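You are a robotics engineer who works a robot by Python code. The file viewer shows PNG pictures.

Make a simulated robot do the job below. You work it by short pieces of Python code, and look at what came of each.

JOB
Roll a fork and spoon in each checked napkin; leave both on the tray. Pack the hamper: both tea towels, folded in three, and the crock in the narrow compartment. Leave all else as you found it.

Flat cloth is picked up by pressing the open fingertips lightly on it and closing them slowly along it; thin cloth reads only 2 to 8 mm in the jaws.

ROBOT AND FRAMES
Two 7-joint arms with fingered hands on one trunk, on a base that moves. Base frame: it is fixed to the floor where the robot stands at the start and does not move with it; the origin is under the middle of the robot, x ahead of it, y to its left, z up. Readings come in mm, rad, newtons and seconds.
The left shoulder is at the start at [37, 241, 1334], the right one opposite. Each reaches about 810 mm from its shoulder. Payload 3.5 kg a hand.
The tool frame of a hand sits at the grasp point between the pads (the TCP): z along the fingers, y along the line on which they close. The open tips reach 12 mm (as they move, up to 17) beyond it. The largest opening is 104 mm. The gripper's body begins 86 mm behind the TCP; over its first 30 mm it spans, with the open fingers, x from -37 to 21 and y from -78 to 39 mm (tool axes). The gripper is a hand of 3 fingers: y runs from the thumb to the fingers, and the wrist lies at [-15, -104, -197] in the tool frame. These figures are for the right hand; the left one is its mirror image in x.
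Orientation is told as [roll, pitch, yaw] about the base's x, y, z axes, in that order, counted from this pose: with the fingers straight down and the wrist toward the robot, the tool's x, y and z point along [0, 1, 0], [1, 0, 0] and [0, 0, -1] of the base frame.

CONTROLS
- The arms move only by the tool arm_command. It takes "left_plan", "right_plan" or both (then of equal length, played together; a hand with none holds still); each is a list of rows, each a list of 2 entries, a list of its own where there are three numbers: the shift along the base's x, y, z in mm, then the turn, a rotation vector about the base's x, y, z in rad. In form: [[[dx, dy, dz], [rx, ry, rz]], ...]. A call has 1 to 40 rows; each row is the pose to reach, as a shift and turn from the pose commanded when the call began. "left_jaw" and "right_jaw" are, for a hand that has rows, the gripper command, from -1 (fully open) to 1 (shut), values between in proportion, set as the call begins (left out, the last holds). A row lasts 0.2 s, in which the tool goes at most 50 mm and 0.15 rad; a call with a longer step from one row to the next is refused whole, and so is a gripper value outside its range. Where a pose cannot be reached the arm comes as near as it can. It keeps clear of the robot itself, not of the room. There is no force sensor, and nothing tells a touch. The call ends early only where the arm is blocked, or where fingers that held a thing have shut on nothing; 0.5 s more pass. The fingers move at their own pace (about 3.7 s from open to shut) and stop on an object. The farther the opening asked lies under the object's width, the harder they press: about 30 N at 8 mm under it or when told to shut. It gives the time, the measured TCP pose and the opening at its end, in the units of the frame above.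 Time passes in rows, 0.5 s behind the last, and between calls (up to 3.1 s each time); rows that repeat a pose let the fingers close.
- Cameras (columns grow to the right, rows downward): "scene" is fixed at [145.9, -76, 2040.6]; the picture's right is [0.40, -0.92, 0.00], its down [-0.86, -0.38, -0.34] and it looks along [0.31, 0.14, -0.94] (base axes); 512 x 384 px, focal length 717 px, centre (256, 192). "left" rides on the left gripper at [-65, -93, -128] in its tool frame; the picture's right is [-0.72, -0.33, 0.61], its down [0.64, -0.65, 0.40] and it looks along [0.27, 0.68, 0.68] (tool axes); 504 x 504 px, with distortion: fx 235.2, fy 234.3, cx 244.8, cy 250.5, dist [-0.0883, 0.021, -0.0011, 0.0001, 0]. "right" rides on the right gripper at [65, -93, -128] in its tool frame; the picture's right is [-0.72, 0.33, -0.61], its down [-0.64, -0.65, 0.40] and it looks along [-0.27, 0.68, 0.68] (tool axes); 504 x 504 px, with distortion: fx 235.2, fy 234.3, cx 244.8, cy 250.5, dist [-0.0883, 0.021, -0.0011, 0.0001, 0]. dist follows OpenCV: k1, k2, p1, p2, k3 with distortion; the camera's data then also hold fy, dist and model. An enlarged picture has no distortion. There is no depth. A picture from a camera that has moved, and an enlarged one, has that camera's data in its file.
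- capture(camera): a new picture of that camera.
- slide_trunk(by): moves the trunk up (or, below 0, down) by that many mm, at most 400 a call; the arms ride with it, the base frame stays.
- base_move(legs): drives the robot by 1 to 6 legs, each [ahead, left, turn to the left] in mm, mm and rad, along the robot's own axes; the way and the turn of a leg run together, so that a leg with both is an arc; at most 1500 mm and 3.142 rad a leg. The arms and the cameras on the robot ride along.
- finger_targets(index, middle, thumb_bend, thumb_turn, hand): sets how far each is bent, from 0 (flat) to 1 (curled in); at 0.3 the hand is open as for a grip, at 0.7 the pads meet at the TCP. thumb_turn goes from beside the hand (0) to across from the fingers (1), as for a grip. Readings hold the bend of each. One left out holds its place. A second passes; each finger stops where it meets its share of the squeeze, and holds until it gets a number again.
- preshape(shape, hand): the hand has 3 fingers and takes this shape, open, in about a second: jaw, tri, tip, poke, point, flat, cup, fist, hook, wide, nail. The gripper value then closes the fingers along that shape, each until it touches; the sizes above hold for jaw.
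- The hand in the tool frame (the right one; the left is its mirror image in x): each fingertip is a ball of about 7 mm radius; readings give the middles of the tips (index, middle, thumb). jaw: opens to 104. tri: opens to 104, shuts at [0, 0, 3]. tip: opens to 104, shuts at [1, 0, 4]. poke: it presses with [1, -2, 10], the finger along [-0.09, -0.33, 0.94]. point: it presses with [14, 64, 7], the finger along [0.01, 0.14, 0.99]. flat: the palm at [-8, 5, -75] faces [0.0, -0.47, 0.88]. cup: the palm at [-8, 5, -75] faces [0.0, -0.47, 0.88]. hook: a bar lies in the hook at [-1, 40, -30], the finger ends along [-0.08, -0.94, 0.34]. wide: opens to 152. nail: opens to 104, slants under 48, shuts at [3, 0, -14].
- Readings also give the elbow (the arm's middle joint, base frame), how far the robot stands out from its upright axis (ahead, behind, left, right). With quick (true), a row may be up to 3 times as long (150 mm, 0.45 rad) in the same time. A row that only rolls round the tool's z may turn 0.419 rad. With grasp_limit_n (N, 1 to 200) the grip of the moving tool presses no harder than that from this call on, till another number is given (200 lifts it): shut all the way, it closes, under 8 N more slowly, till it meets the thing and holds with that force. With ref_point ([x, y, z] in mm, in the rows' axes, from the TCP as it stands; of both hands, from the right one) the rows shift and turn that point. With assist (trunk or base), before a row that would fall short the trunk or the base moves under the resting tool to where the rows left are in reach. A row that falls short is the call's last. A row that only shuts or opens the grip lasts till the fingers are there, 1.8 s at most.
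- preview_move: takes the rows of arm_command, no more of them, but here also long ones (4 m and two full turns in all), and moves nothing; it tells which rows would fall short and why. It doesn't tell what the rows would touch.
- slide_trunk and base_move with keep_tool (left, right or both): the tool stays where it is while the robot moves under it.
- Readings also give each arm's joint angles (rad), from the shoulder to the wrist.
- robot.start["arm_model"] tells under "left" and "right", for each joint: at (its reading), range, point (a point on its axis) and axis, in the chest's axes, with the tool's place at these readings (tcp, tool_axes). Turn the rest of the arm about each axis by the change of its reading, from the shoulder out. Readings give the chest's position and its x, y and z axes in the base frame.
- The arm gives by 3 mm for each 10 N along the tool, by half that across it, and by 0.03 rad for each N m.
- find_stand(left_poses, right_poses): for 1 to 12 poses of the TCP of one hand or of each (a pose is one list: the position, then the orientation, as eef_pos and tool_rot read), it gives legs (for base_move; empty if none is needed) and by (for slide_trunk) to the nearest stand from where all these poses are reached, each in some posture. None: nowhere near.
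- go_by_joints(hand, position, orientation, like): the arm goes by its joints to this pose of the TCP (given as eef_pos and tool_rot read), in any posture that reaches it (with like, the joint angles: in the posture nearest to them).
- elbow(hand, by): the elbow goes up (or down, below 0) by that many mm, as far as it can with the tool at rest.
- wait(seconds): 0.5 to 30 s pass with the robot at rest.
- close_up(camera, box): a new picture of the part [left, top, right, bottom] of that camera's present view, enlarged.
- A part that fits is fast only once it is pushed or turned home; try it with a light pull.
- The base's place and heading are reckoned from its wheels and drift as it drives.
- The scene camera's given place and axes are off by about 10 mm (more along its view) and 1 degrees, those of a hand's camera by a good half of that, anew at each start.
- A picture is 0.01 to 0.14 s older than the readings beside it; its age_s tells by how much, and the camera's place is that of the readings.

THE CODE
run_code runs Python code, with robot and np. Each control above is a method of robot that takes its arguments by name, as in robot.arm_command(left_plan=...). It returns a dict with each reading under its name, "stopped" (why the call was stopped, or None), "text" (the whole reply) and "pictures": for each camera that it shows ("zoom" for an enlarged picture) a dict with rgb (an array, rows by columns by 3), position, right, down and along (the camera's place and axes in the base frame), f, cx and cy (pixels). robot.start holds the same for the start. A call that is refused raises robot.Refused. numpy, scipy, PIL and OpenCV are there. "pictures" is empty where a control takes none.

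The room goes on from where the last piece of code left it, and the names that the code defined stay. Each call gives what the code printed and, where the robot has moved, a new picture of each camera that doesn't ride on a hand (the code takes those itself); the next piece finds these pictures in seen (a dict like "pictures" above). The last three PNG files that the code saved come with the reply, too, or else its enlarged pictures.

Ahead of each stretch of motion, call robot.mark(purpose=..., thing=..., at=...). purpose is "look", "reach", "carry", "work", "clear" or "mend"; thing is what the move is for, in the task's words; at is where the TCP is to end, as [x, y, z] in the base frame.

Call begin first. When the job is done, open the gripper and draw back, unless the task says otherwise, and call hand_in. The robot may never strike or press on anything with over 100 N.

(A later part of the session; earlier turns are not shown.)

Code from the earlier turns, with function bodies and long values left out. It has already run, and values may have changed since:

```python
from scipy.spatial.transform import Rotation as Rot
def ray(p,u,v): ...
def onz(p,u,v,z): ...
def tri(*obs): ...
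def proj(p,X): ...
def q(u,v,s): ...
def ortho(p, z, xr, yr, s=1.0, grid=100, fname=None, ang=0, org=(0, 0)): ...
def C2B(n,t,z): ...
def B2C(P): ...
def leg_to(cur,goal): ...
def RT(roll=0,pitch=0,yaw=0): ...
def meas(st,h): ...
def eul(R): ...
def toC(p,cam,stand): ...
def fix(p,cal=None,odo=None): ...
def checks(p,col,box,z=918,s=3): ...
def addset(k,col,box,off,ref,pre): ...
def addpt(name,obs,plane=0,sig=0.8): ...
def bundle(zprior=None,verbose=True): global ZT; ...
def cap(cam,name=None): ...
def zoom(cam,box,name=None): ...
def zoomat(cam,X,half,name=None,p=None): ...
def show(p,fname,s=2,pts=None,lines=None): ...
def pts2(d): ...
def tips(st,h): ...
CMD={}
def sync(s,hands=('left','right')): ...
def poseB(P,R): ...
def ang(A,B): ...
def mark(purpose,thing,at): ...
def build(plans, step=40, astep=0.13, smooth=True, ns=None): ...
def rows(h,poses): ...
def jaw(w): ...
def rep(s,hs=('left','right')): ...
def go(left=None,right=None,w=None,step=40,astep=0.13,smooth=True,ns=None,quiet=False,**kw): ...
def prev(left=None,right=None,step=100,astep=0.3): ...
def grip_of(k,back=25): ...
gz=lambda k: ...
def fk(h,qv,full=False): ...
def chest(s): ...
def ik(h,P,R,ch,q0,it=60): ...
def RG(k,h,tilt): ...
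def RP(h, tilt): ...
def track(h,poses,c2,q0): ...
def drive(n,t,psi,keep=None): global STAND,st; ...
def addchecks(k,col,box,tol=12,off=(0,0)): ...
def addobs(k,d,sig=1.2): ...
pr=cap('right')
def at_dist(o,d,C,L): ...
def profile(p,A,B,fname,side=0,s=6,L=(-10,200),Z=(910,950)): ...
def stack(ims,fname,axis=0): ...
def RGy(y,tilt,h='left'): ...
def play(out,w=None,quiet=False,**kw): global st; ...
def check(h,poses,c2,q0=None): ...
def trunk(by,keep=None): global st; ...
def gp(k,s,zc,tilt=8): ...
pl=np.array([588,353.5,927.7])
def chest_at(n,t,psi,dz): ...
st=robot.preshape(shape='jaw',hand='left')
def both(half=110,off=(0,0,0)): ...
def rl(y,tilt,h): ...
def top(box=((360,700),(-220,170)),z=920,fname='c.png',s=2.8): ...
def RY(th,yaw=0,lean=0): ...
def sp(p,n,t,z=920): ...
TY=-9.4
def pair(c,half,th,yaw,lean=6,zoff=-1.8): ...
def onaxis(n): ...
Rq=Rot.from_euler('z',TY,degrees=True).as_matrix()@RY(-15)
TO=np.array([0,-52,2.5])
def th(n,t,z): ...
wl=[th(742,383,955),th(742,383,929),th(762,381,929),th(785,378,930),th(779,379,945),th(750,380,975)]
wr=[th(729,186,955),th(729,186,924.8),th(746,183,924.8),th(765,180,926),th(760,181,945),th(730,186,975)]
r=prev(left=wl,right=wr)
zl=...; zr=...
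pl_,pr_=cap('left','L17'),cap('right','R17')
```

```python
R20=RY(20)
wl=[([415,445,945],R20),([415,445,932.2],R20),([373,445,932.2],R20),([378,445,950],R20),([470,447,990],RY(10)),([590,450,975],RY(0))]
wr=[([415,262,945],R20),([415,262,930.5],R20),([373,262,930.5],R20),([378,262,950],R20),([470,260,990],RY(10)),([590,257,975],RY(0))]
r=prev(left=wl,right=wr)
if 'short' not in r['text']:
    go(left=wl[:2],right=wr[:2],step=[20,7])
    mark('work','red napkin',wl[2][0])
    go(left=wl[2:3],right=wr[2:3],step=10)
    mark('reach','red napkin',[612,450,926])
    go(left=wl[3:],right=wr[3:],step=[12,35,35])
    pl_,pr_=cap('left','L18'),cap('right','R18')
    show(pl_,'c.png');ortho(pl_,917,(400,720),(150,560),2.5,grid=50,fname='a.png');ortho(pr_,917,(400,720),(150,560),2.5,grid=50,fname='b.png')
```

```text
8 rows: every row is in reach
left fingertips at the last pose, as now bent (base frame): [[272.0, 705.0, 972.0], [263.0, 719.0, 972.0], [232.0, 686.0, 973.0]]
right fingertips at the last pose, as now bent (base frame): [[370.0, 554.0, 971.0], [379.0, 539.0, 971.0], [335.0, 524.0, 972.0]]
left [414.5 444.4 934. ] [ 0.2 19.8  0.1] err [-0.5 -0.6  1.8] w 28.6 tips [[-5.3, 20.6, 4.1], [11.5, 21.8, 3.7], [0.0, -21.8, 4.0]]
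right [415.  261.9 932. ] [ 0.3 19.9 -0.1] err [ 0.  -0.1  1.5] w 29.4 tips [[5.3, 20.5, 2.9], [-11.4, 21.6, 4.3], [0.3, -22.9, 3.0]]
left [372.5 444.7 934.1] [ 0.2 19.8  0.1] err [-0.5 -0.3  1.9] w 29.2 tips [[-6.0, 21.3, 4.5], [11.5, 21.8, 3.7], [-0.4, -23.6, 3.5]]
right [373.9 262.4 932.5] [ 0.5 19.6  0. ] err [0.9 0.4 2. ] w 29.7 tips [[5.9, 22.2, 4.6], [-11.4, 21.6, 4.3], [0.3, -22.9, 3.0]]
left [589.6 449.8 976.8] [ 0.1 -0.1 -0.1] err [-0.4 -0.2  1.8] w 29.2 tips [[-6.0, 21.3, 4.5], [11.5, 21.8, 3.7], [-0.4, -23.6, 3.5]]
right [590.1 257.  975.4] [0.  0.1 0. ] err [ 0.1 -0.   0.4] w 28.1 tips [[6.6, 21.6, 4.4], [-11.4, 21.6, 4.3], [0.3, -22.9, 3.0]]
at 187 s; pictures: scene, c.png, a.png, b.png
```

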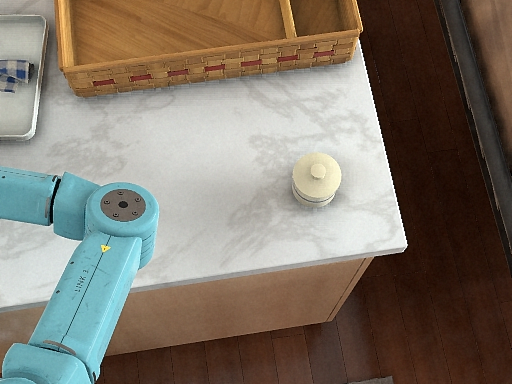

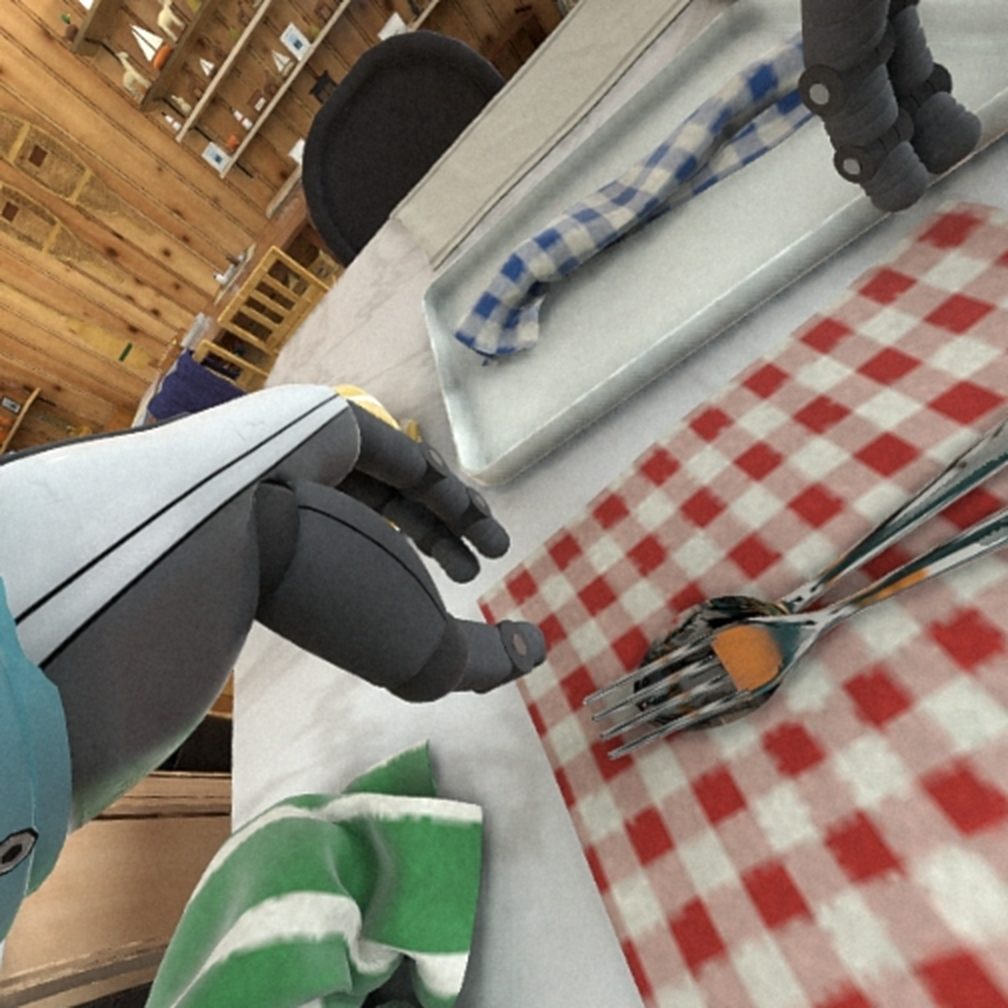

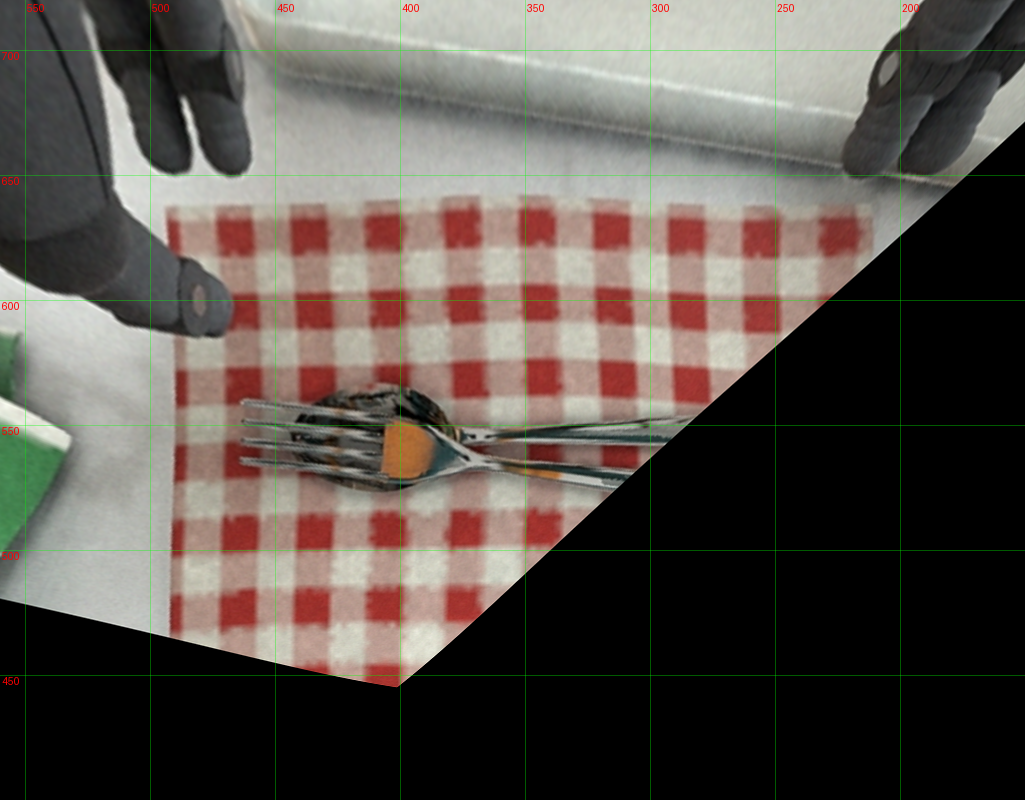

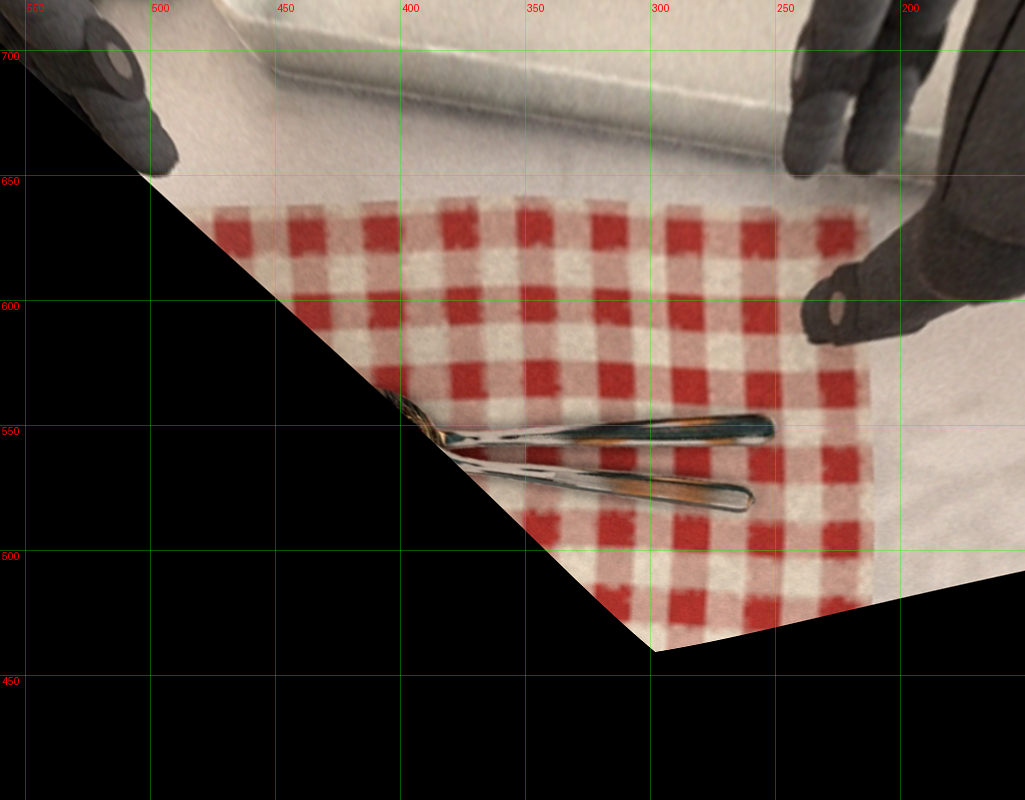

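```python
ZC={'left':927.2,'right':925.7}   # measured TCP z at first touch on the counter, fingers straight down
def err(h): return meas(st,h)[0]-CMD[h][0]
Rq=RY(0.5)
e={h:err(h)[2] for h in ZC}
pL=np.array([611,445,ZC['left']-3.6-e['left']]);pR=np.array([610.5,260,ZC['right']-3.6-e['right']])
go(left=[(pL+[0,0,14],Rq),(pL,Rq)],right=[(pR+[0,0,14],Rq),(pR,Rq)],w=29,step=[20,7])
go(left=[(pL,Rq)],right=[(pR,Rq)],ns=[7],w=0,grasp_limit_n=10,smooth=False)
zl,zr=both(150,(-10,0,0))
```

```text
left [611.3 444.5 926.7] [ 0.   0.1 -0.1] err [ 0.3 -0.5  4.9] w 29.4 tips [[-6.3, 21.1, 3.9], [11.5, 21.8, 3.7], [-0.4, -23.6, 3.5]]
right [610.1 261.  925.4] [0.2 0.2 0. ] err [-0.4  1.   3.7] w 29.4 tips [[6.1, 22.1, 4.1], [-11.6, 20.6, 3.8], [0.3, -22.9, 3.0]]
left [610.2 442.8 927.2] [-0.1  0.3 -0.2] err [-0.8 -2.2  5.4] w 0.0 tips [[-4.3, 4.6, 4.1], [10.8, 3.1, 2.9], [0.5, -8.0, 4.5]]
right [609.6 261.5 926.3] [0.3 0.3 0.1] err [-0.9  1.5  4.6] w 0.0 tips [[6.1, 2.5, 4.0], [-9.4, 0.7, 5.4], [0.0, -6.9, 4.5]]
at 192 s; pictures: scene, a.png, b.png
```

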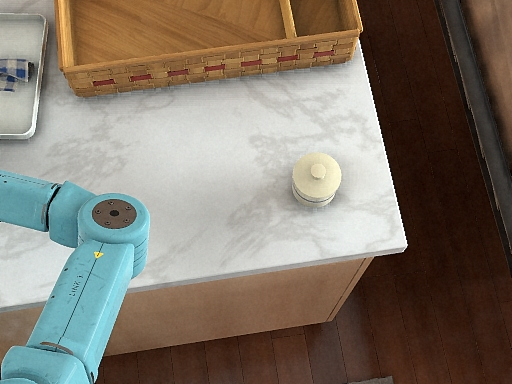

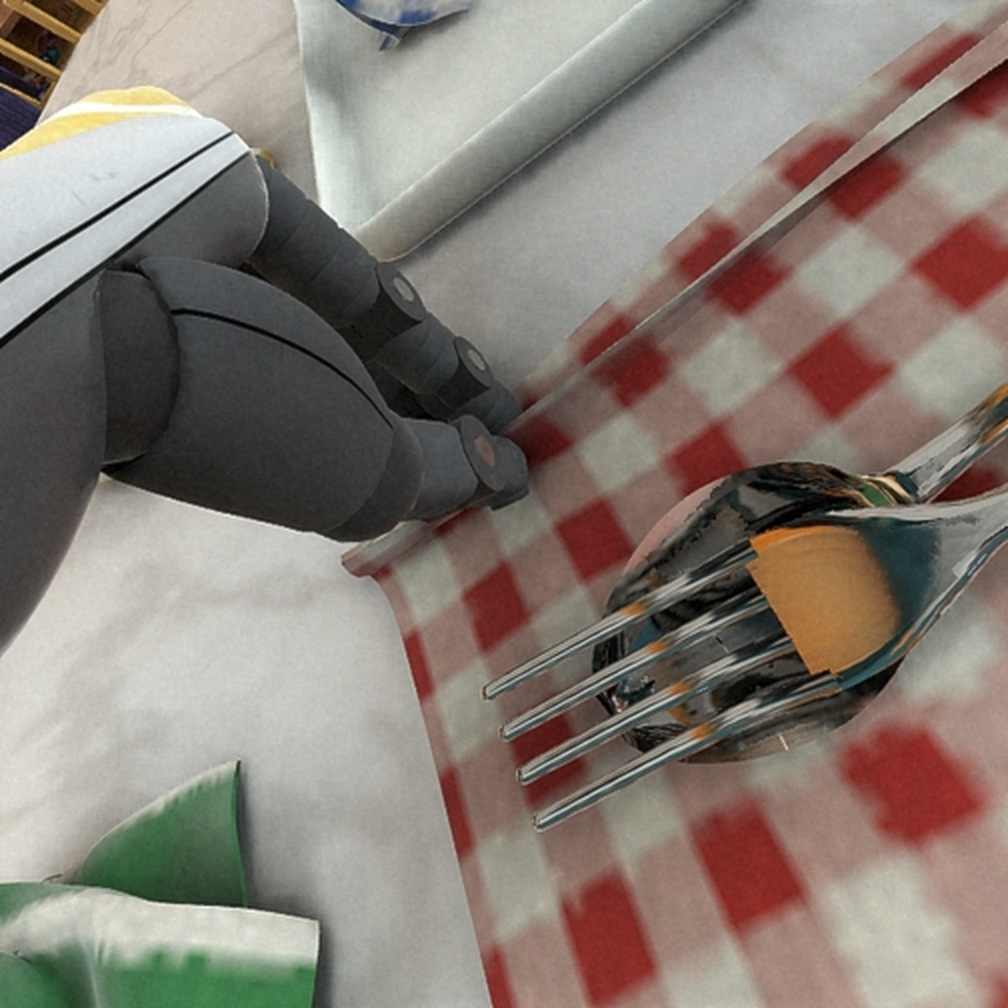

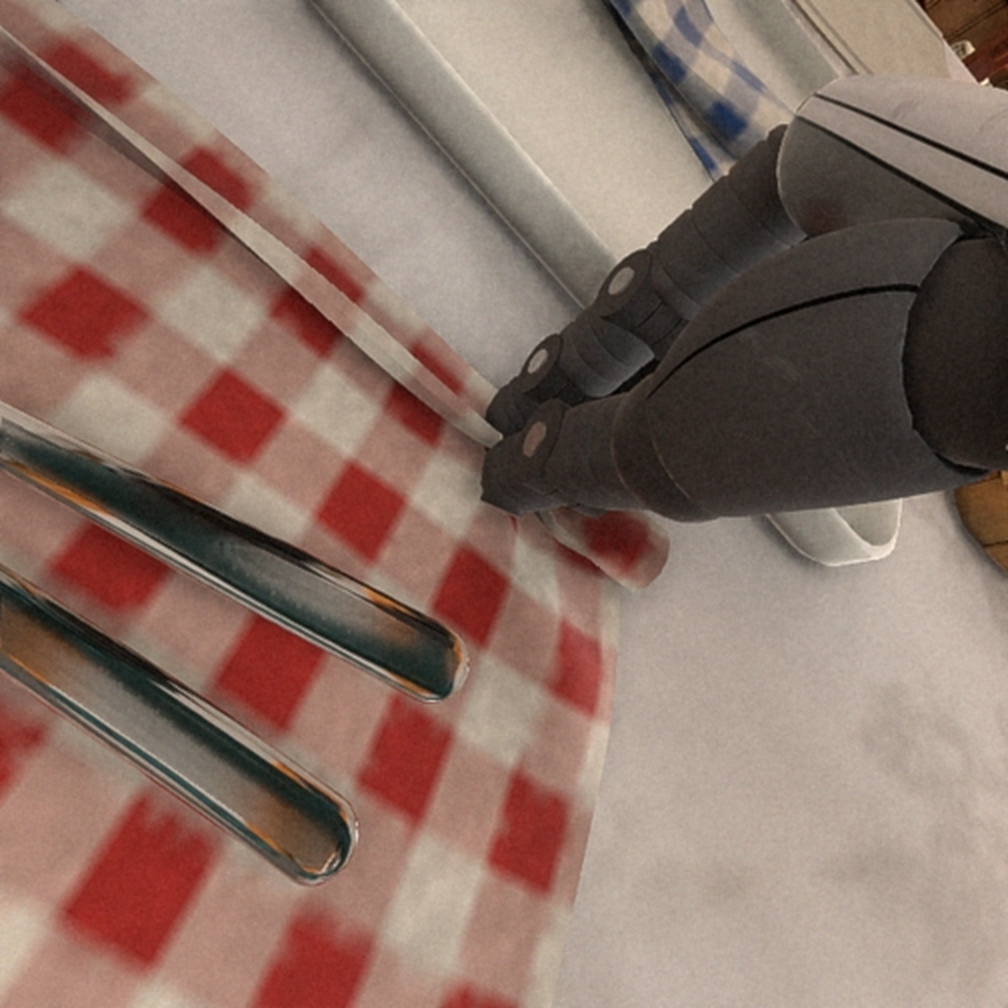

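```python
print([onz(zr,*q(u,v,2),920) for u,v in [(462,675),(340,845)]],[onz(zl,*q(u,v,2),930) for u,v in [(690,497),(790,760)]],[onz(zl,*q(u,v,2),950) for u,v in [(487,692),(540,822)]])
```

```text
[array([562.981, 252.428, 920.   ]), array([533.04 , 261.194, 920.   ])] [array([568.88 , 407.185, 930.   ]), array([528.26 , 416.176, 930.   ])] [array([554.12 , 449.639, 950.   ]), array([534.648, 448.324, 950.   ])]
at 192 s; pictures: none, as the robot has not moved
```

```python
mark('work','red napkin',[552,443,962])
lp=[(611,936,-4),(604,950,-14),(590,961,-26),(572,965,-37),(552,962,-45)]
rp=[(610,935,-4),(601,948,-14),(582,957,-26),(558,956,-37),(537,945,-45)]
wl=[([n,443,z-1.5],RY(a)) for n,z,a in lp];wr=[([n,261,z-1],RY(a)) for n,z,a in rp]
r=prev(left=wl,right=wr)
if 'short' not in r['text']:
    go(left=wl,right=wr,step=12,astep=0.1)
    print(B2C(np.array(st['left_elbow'])),B2C(np.array(st['right_elbow'])))
    zl,zr=both(170,(0,0,0))
```

```text
5 rows: every row is in reach
left fingertips at the last pose, as now bent (base frame): [[229.0, 670.0, 962.0], [220.0, 683.0, 961.0], [219.0, 670.0, 953.0]]
right fingertips at the last pose, as now bent (base frame): [[309.0, 519.0, 944.0], [317.0, 505.0, 942.0], [307.0, 510.0, 936.0]]
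left [551.7 442.1 961.6] [  0.3 -45.   -0.2] err [-0.3 -0.9  1.1] w 0.0 tips [[-4.3, 4.6, 4.1], [10.8, 3.1, 2.9], [0.5, -8.0, 4.5]]
right [536.6 261.3 944.8] [  0.2 -44.8   0. ] err [-0.4  0.3  0.8] w 0.0 tips [[5.9, 2.2, 3.6], [-10.8, -0.5, 4.1], [0.5, -7.8, 5.8]]
[ 258.945  723.727 1058.   ] [ 316.818  -28.082 1071.   ]
at 195 s; pictures: scene, a.png, b.png
```

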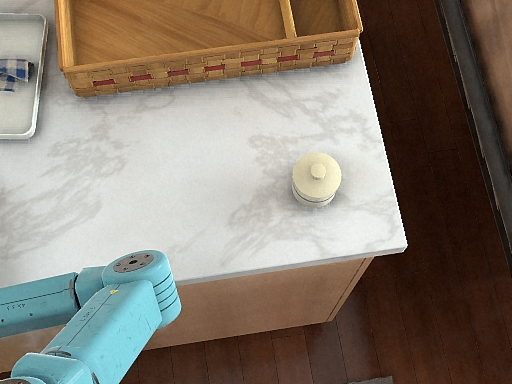

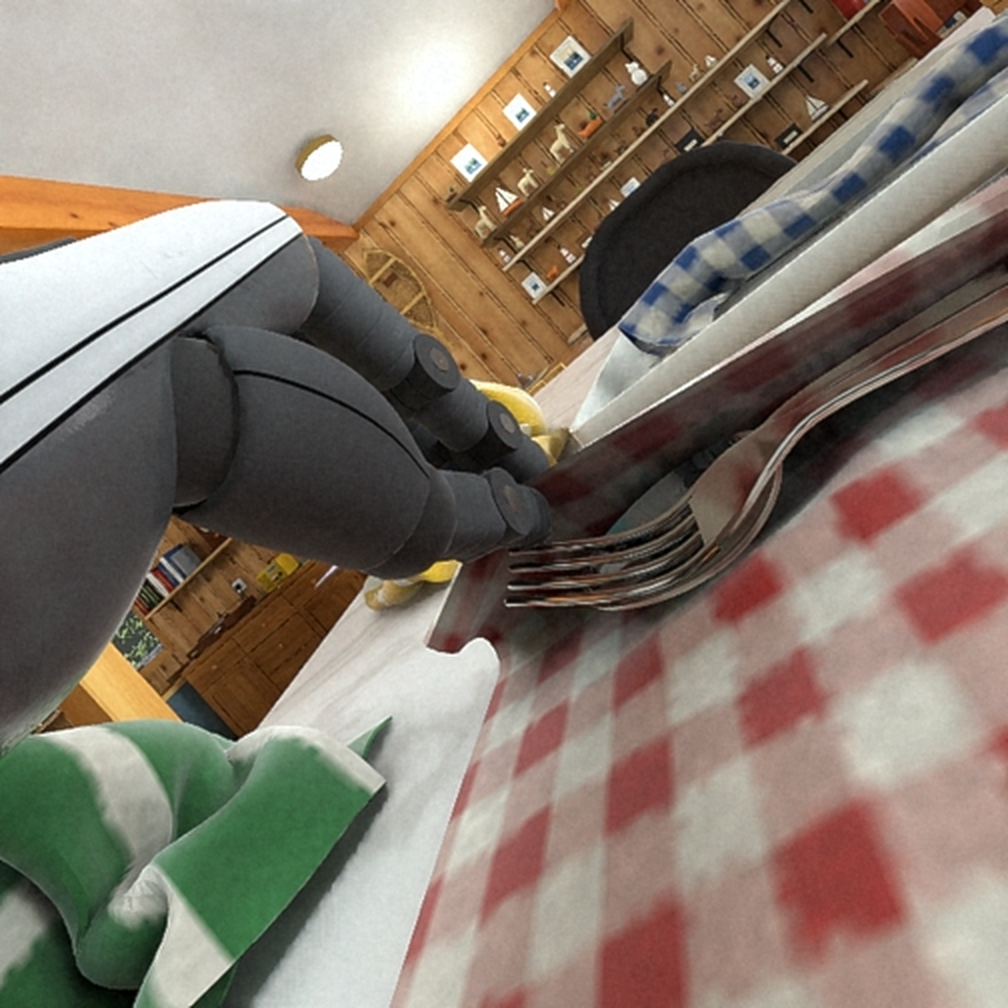

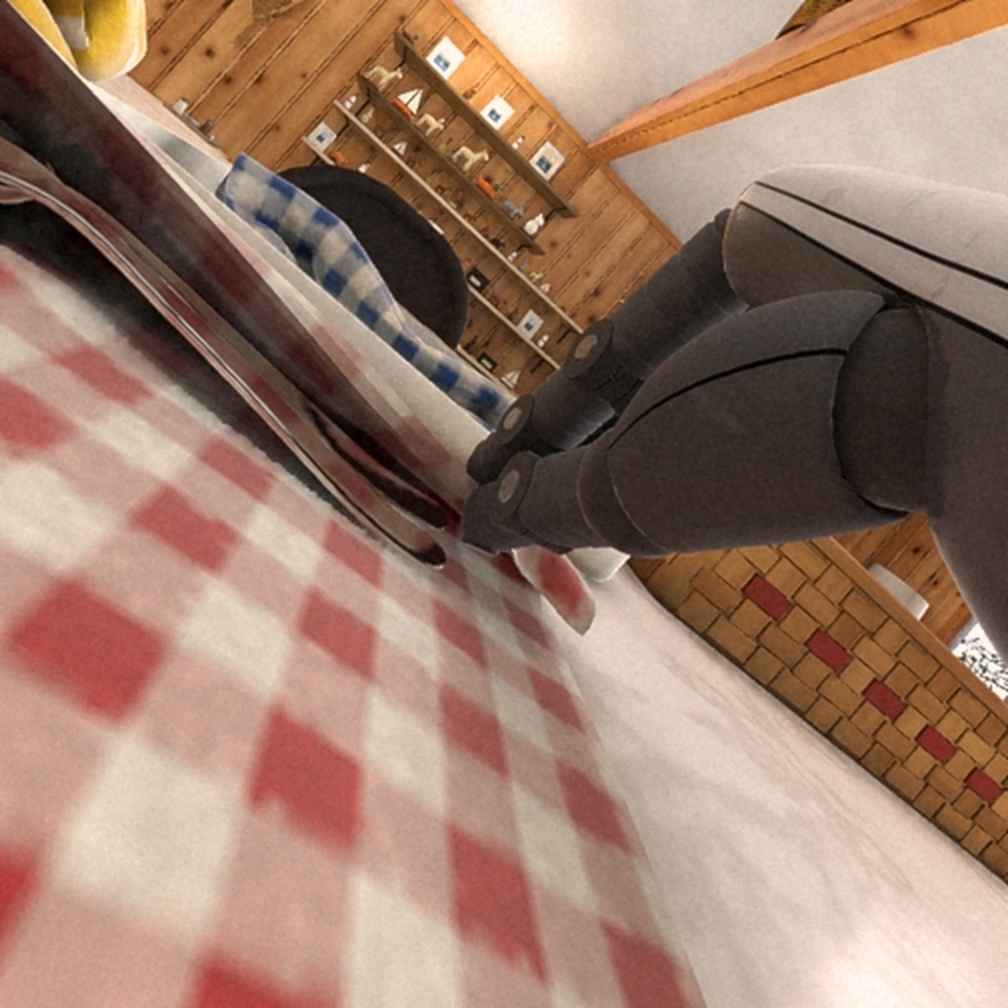

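```python
lp=[(548,966,-43),(545,972,-35),(538,971,-15),(522,967,5),(498,965,10),(455,972,10)]
rp=[(530,946,-43),(529,950,-35),(526,941,-15),(510,938,5),(490,938,10),(455,968,10)]
wl=[([n,443,z-1],RY(a)) for n,z,a in lp];wr=[([n,261,z-1],RY(a)) for n,z,a in rp]
r=prev(left=wl,right=wr)
if 'short' not in r['text']:
    go(left=wl,right=wr,w=29,step=[3,4,10,10,12,25],ns=[2,4,0,0,0,0])
    pl_,pr_=cap('left','L19'),cap('right','R19')
    show(pl_,'a.png');show(pr_,'b.png')
    stack([ortho(pl_,917,(340,620),(170,530),2.2,grid=50),ortho(pr_,917,(340,620),(170,530),2.2,grid=50)],'c.png')
```

```text
8 rows: every row is in reach
left fingertips at the last pose, as now bent (base frame): [[146.0, 614.0, 968.0], [136.0, 628.0, 969.0], [133.0, 613.0, 970.0]]
right fingertips at the last pose, as now bent (base frame): [[237.0, 472.0, 963.0], [244.0, 458.0, 963.0], [232.0, 462.0, 964.0]]
left [454.9 442.7 972.4] [0.3 9.9 0. ] err [-0.1 -0.3  1.4] w 28.9 tips [[-5.8, 21.2, 4.7], [11.5, 21.8, 3.4], [0.6, -22.8, 2.6]]
right [454.4 260.8 967.3] [-0.1 10.   0.1] err [-0.6 -0.2  0.3] w 30.8 tips [[5.2, 21.9, 4.2], [-11.2, 21.6, 2.8], [0.4, -23.9, 2.9]]
at 200 s; pictures: scene, a.png, b.png, c.png
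```

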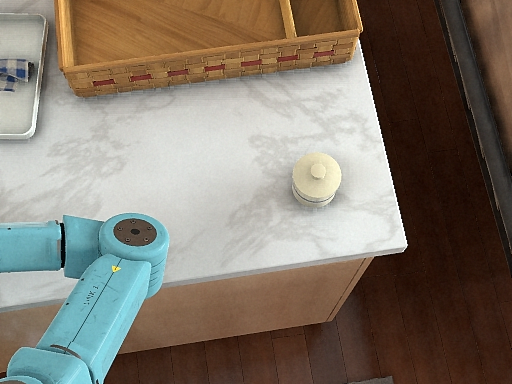

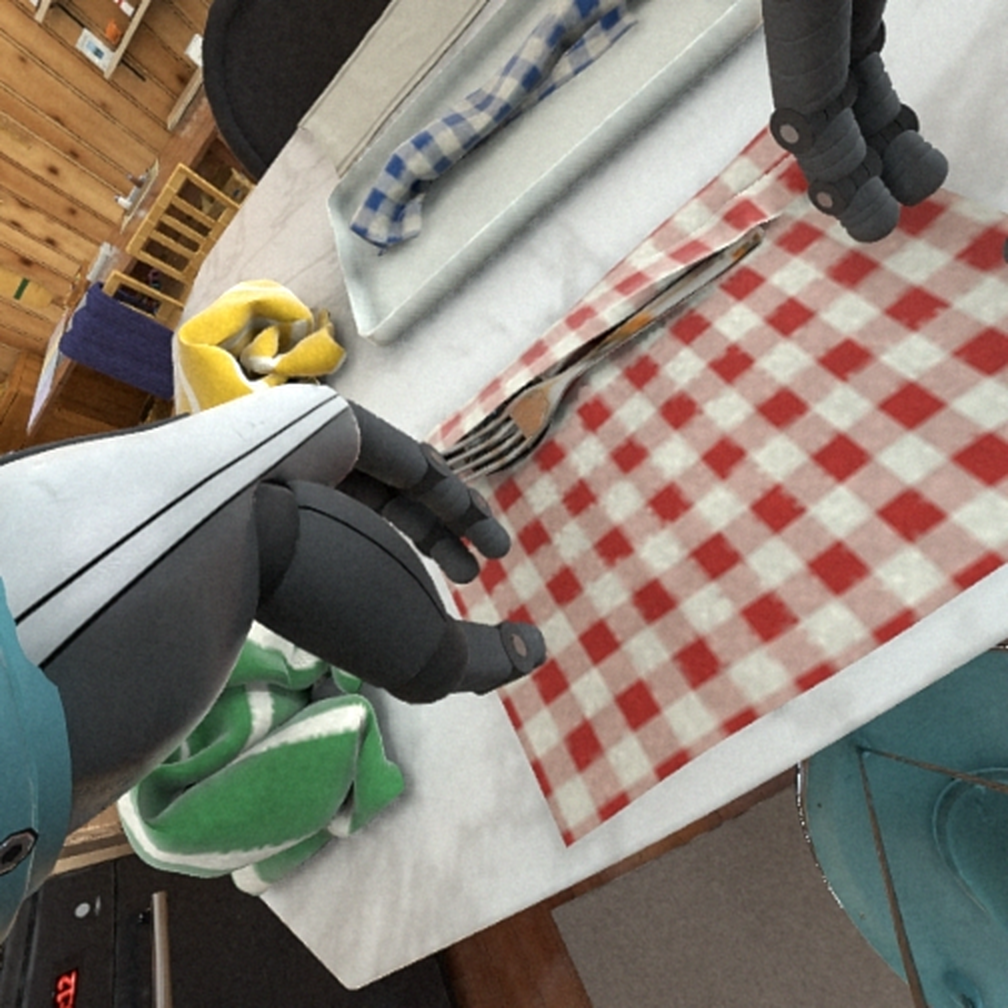

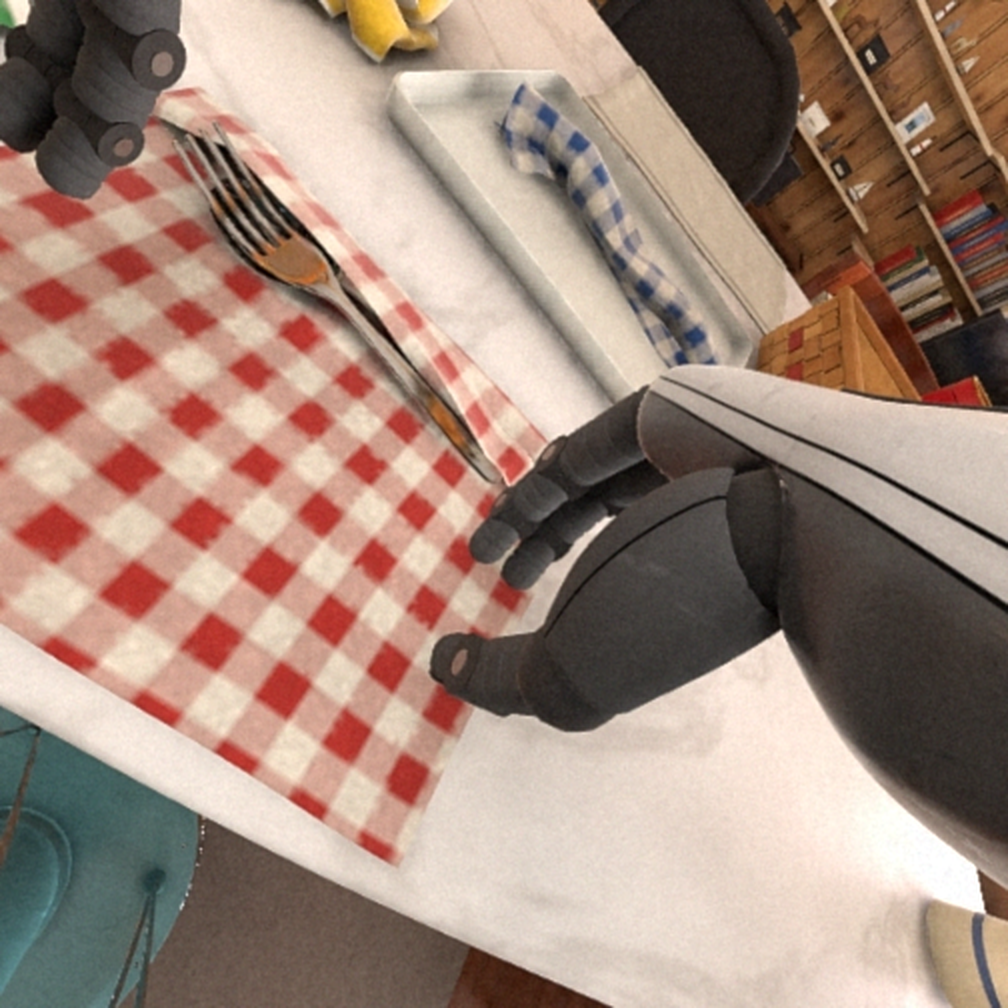

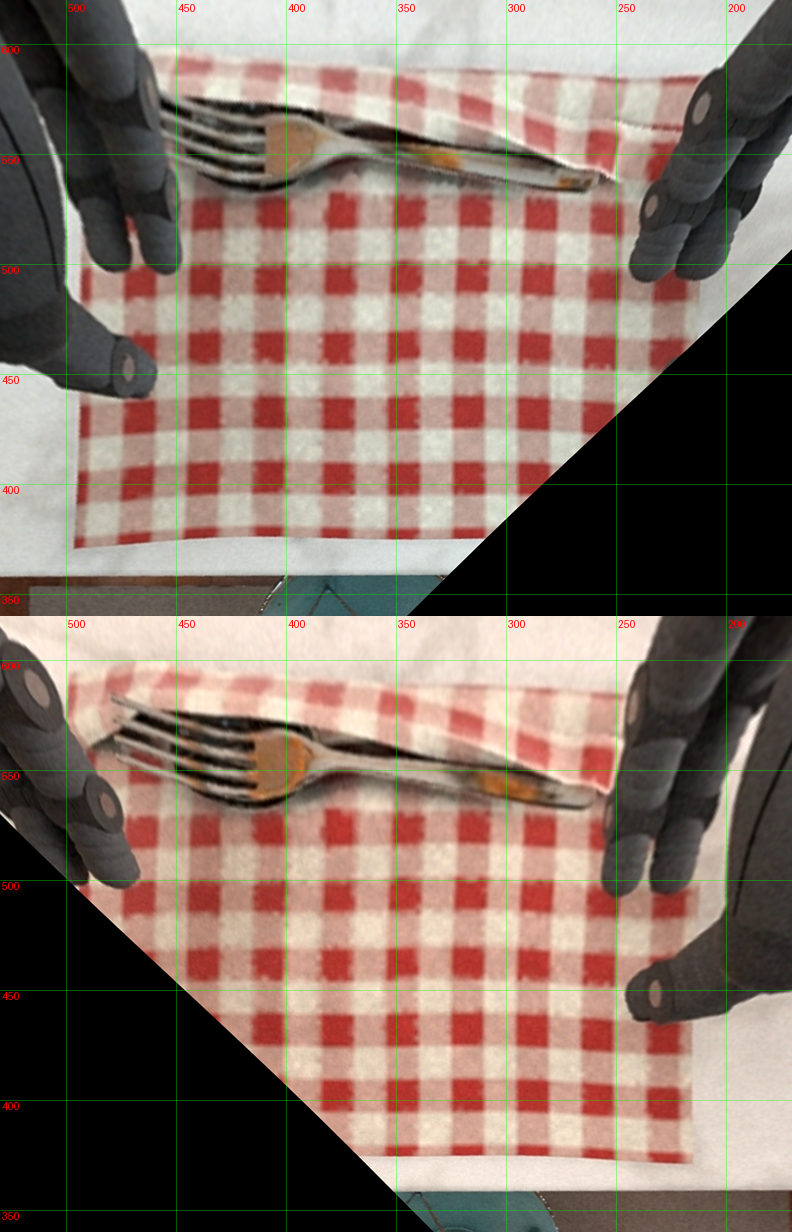

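```python
import inspect, time, datetime
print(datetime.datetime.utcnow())
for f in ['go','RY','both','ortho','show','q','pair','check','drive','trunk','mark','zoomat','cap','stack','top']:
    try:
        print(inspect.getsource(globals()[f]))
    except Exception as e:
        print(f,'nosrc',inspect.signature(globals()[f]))
rep()
pl=cap('left','l_now'); pr=cap('right','r_now')
show(pl,'a.png'); show(pr,'b.png')
```

```text
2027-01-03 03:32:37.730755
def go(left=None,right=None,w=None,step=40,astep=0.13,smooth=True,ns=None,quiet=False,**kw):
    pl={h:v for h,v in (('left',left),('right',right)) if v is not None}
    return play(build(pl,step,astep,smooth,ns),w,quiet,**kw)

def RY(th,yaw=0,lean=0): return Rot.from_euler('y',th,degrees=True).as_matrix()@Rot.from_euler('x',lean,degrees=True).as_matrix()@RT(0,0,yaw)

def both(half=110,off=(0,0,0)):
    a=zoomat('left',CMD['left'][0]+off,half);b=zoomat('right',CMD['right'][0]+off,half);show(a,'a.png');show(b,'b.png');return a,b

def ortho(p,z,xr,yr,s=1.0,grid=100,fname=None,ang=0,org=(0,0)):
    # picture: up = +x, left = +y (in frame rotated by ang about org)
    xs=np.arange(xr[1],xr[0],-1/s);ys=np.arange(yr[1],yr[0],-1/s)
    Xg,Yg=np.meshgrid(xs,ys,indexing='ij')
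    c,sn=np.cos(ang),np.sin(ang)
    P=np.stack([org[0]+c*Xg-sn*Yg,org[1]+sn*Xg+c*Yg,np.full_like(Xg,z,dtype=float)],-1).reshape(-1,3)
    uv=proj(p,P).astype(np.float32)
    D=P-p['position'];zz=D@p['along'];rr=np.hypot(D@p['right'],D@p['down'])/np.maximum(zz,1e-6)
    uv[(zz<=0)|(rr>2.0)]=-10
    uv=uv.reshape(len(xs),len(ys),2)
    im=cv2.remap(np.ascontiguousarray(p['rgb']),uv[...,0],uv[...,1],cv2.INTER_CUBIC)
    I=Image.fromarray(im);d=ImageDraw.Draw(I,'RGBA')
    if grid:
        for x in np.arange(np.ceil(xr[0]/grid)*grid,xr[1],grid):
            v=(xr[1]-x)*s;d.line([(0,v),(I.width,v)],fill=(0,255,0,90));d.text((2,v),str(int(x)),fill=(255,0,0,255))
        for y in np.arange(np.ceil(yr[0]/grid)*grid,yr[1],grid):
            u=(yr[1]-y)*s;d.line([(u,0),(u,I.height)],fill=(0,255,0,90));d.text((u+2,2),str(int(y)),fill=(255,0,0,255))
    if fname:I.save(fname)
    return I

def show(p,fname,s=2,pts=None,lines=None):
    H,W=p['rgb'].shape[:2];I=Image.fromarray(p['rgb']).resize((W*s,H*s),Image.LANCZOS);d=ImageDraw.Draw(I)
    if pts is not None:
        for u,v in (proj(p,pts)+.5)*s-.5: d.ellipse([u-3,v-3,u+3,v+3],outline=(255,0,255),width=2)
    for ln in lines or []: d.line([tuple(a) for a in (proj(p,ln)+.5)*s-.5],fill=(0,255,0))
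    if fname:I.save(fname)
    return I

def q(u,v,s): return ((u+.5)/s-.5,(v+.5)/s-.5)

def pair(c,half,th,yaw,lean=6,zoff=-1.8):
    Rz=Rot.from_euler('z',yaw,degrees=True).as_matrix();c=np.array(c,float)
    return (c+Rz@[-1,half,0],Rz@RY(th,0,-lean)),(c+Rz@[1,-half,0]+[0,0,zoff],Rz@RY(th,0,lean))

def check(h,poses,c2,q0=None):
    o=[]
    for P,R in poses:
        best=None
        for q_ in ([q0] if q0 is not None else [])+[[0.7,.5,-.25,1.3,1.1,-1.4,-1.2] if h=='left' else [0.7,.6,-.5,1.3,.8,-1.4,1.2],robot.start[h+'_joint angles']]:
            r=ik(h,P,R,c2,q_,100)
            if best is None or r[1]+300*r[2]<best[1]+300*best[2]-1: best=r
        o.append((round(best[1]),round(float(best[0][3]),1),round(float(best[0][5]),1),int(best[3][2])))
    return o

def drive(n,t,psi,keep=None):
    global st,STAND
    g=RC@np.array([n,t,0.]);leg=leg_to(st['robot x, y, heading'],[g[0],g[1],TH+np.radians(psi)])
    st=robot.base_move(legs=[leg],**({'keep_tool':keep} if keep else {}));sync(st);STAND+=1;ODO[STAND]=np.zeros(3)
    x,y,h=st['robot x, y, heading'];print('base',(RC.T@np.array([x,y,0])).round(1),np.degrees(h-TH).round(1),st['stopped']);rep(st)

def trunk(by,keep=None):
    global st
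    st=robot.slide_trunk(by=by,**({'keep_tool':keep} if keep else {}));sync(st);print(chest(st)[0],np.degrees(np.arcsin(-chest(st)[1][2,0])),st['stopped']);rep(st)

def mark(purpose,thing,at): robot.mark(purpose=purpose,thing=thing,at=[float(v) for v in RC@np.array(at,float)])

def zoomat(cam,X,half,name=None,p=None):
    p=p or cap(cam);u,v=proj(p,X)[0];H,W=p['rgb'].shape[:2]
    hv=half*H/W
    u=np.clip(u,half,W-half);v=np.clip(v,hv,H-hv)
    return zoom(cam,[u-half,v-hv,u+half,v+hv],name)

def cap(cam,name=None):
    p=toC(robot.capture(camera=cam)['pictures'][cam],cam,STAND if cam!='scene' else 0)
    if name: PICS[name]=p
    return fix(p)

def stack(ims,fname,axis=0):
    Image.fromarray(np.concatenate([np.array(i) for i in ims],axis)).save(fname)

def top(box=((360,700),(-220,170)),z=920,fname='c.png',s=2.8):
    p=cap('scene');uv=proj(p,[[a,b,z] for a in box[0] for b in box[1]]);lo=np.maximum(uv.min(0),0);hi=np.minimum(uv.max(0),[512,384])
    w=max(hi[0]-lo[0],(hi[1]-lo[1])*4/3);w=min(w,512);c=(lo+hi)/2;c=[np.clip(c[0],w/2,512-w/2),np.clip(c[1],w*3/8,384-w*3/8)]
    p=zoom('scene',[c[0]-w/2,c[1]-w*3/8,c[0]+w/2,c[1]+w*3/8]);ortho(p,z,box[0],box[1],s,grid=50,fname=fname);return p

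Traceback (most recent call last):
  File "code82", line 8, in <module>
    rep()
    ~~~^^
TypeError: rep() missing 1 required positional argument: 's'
at 200 s; pictures: none, as the robot has not moved
```

```python
rep(st)
pl=cap('left','l_now'); pr=cap('right','r_now')
show(pl,'a.png'); show(pr,'b.png')
```

```text
left [454.9 442.7 972.4] [0.3 9.9 0. ] err [-0.1 -0.3  1.4] w 28.9 tips [[-5.8, 21.2, 4.7], [11.5, 21.8, 3.4], [0.6, -22.8, 2.6]]
right [454.4 260.8 967.3] [-0.1 10.   0.1] err [-0.6 -0.2  0.3] w 30.8 tips [[5.2, 21.9, 4.2], [-11.2, 21.6, 2.8], [0.4, -23.9, 2.9]]
at 200 s; pictures: a.png, b.png
```

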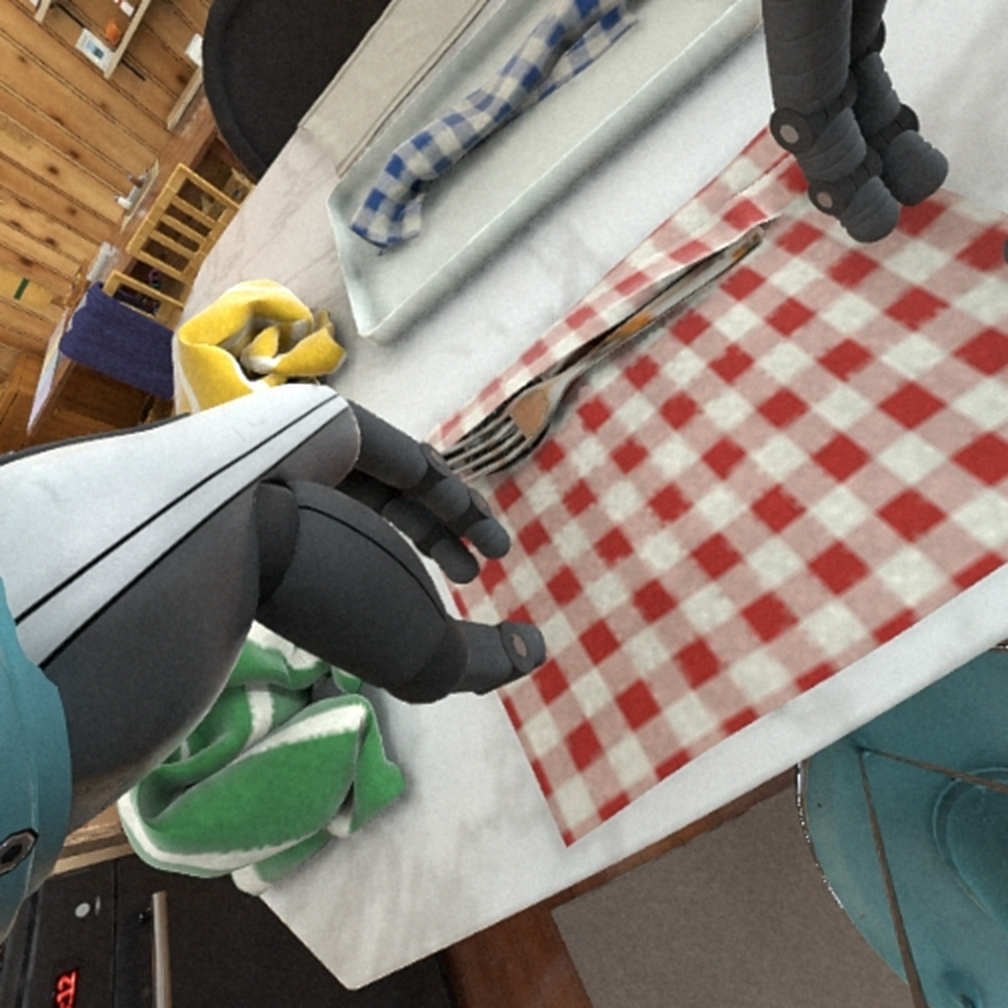

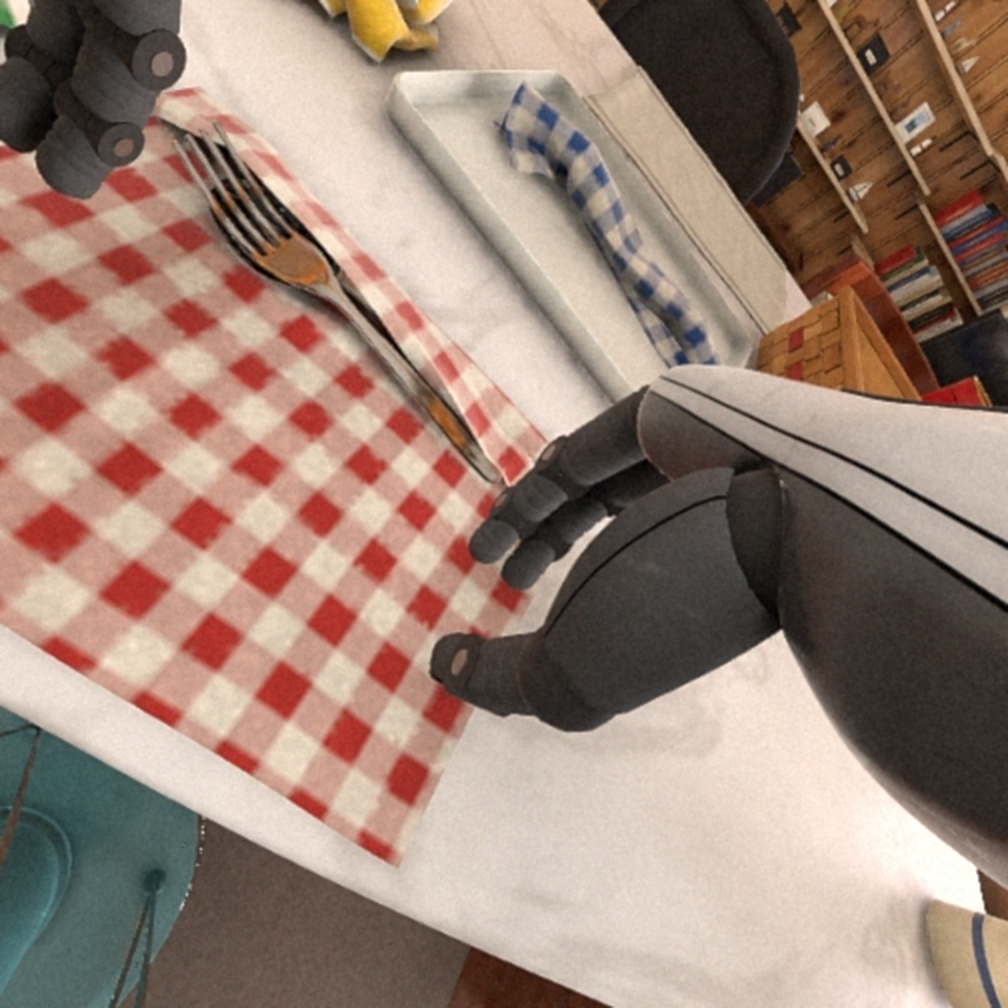

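```python
a=zoomat('left',np.array([555,380,925.]),75,'zl'); b=zoomat('right',np.array([555,380,925.]),75,'zr')
show(a,'a.png');show(b,'b.png')
I1=ortho(pl,920,(350,640),(190,520),1.6,grid=50);I2=ortho(pr,920,(350,640),(190,520),1.6,grid=50)
stack([I1,I2],'c.png',1)
print(pl['position'],pr['position'])
```

```text
[ 384.574  375.85  1119.009] [ 389.211  322.354 1102.918]
at 200 s; pictures: a.png, b.png, c.png
```

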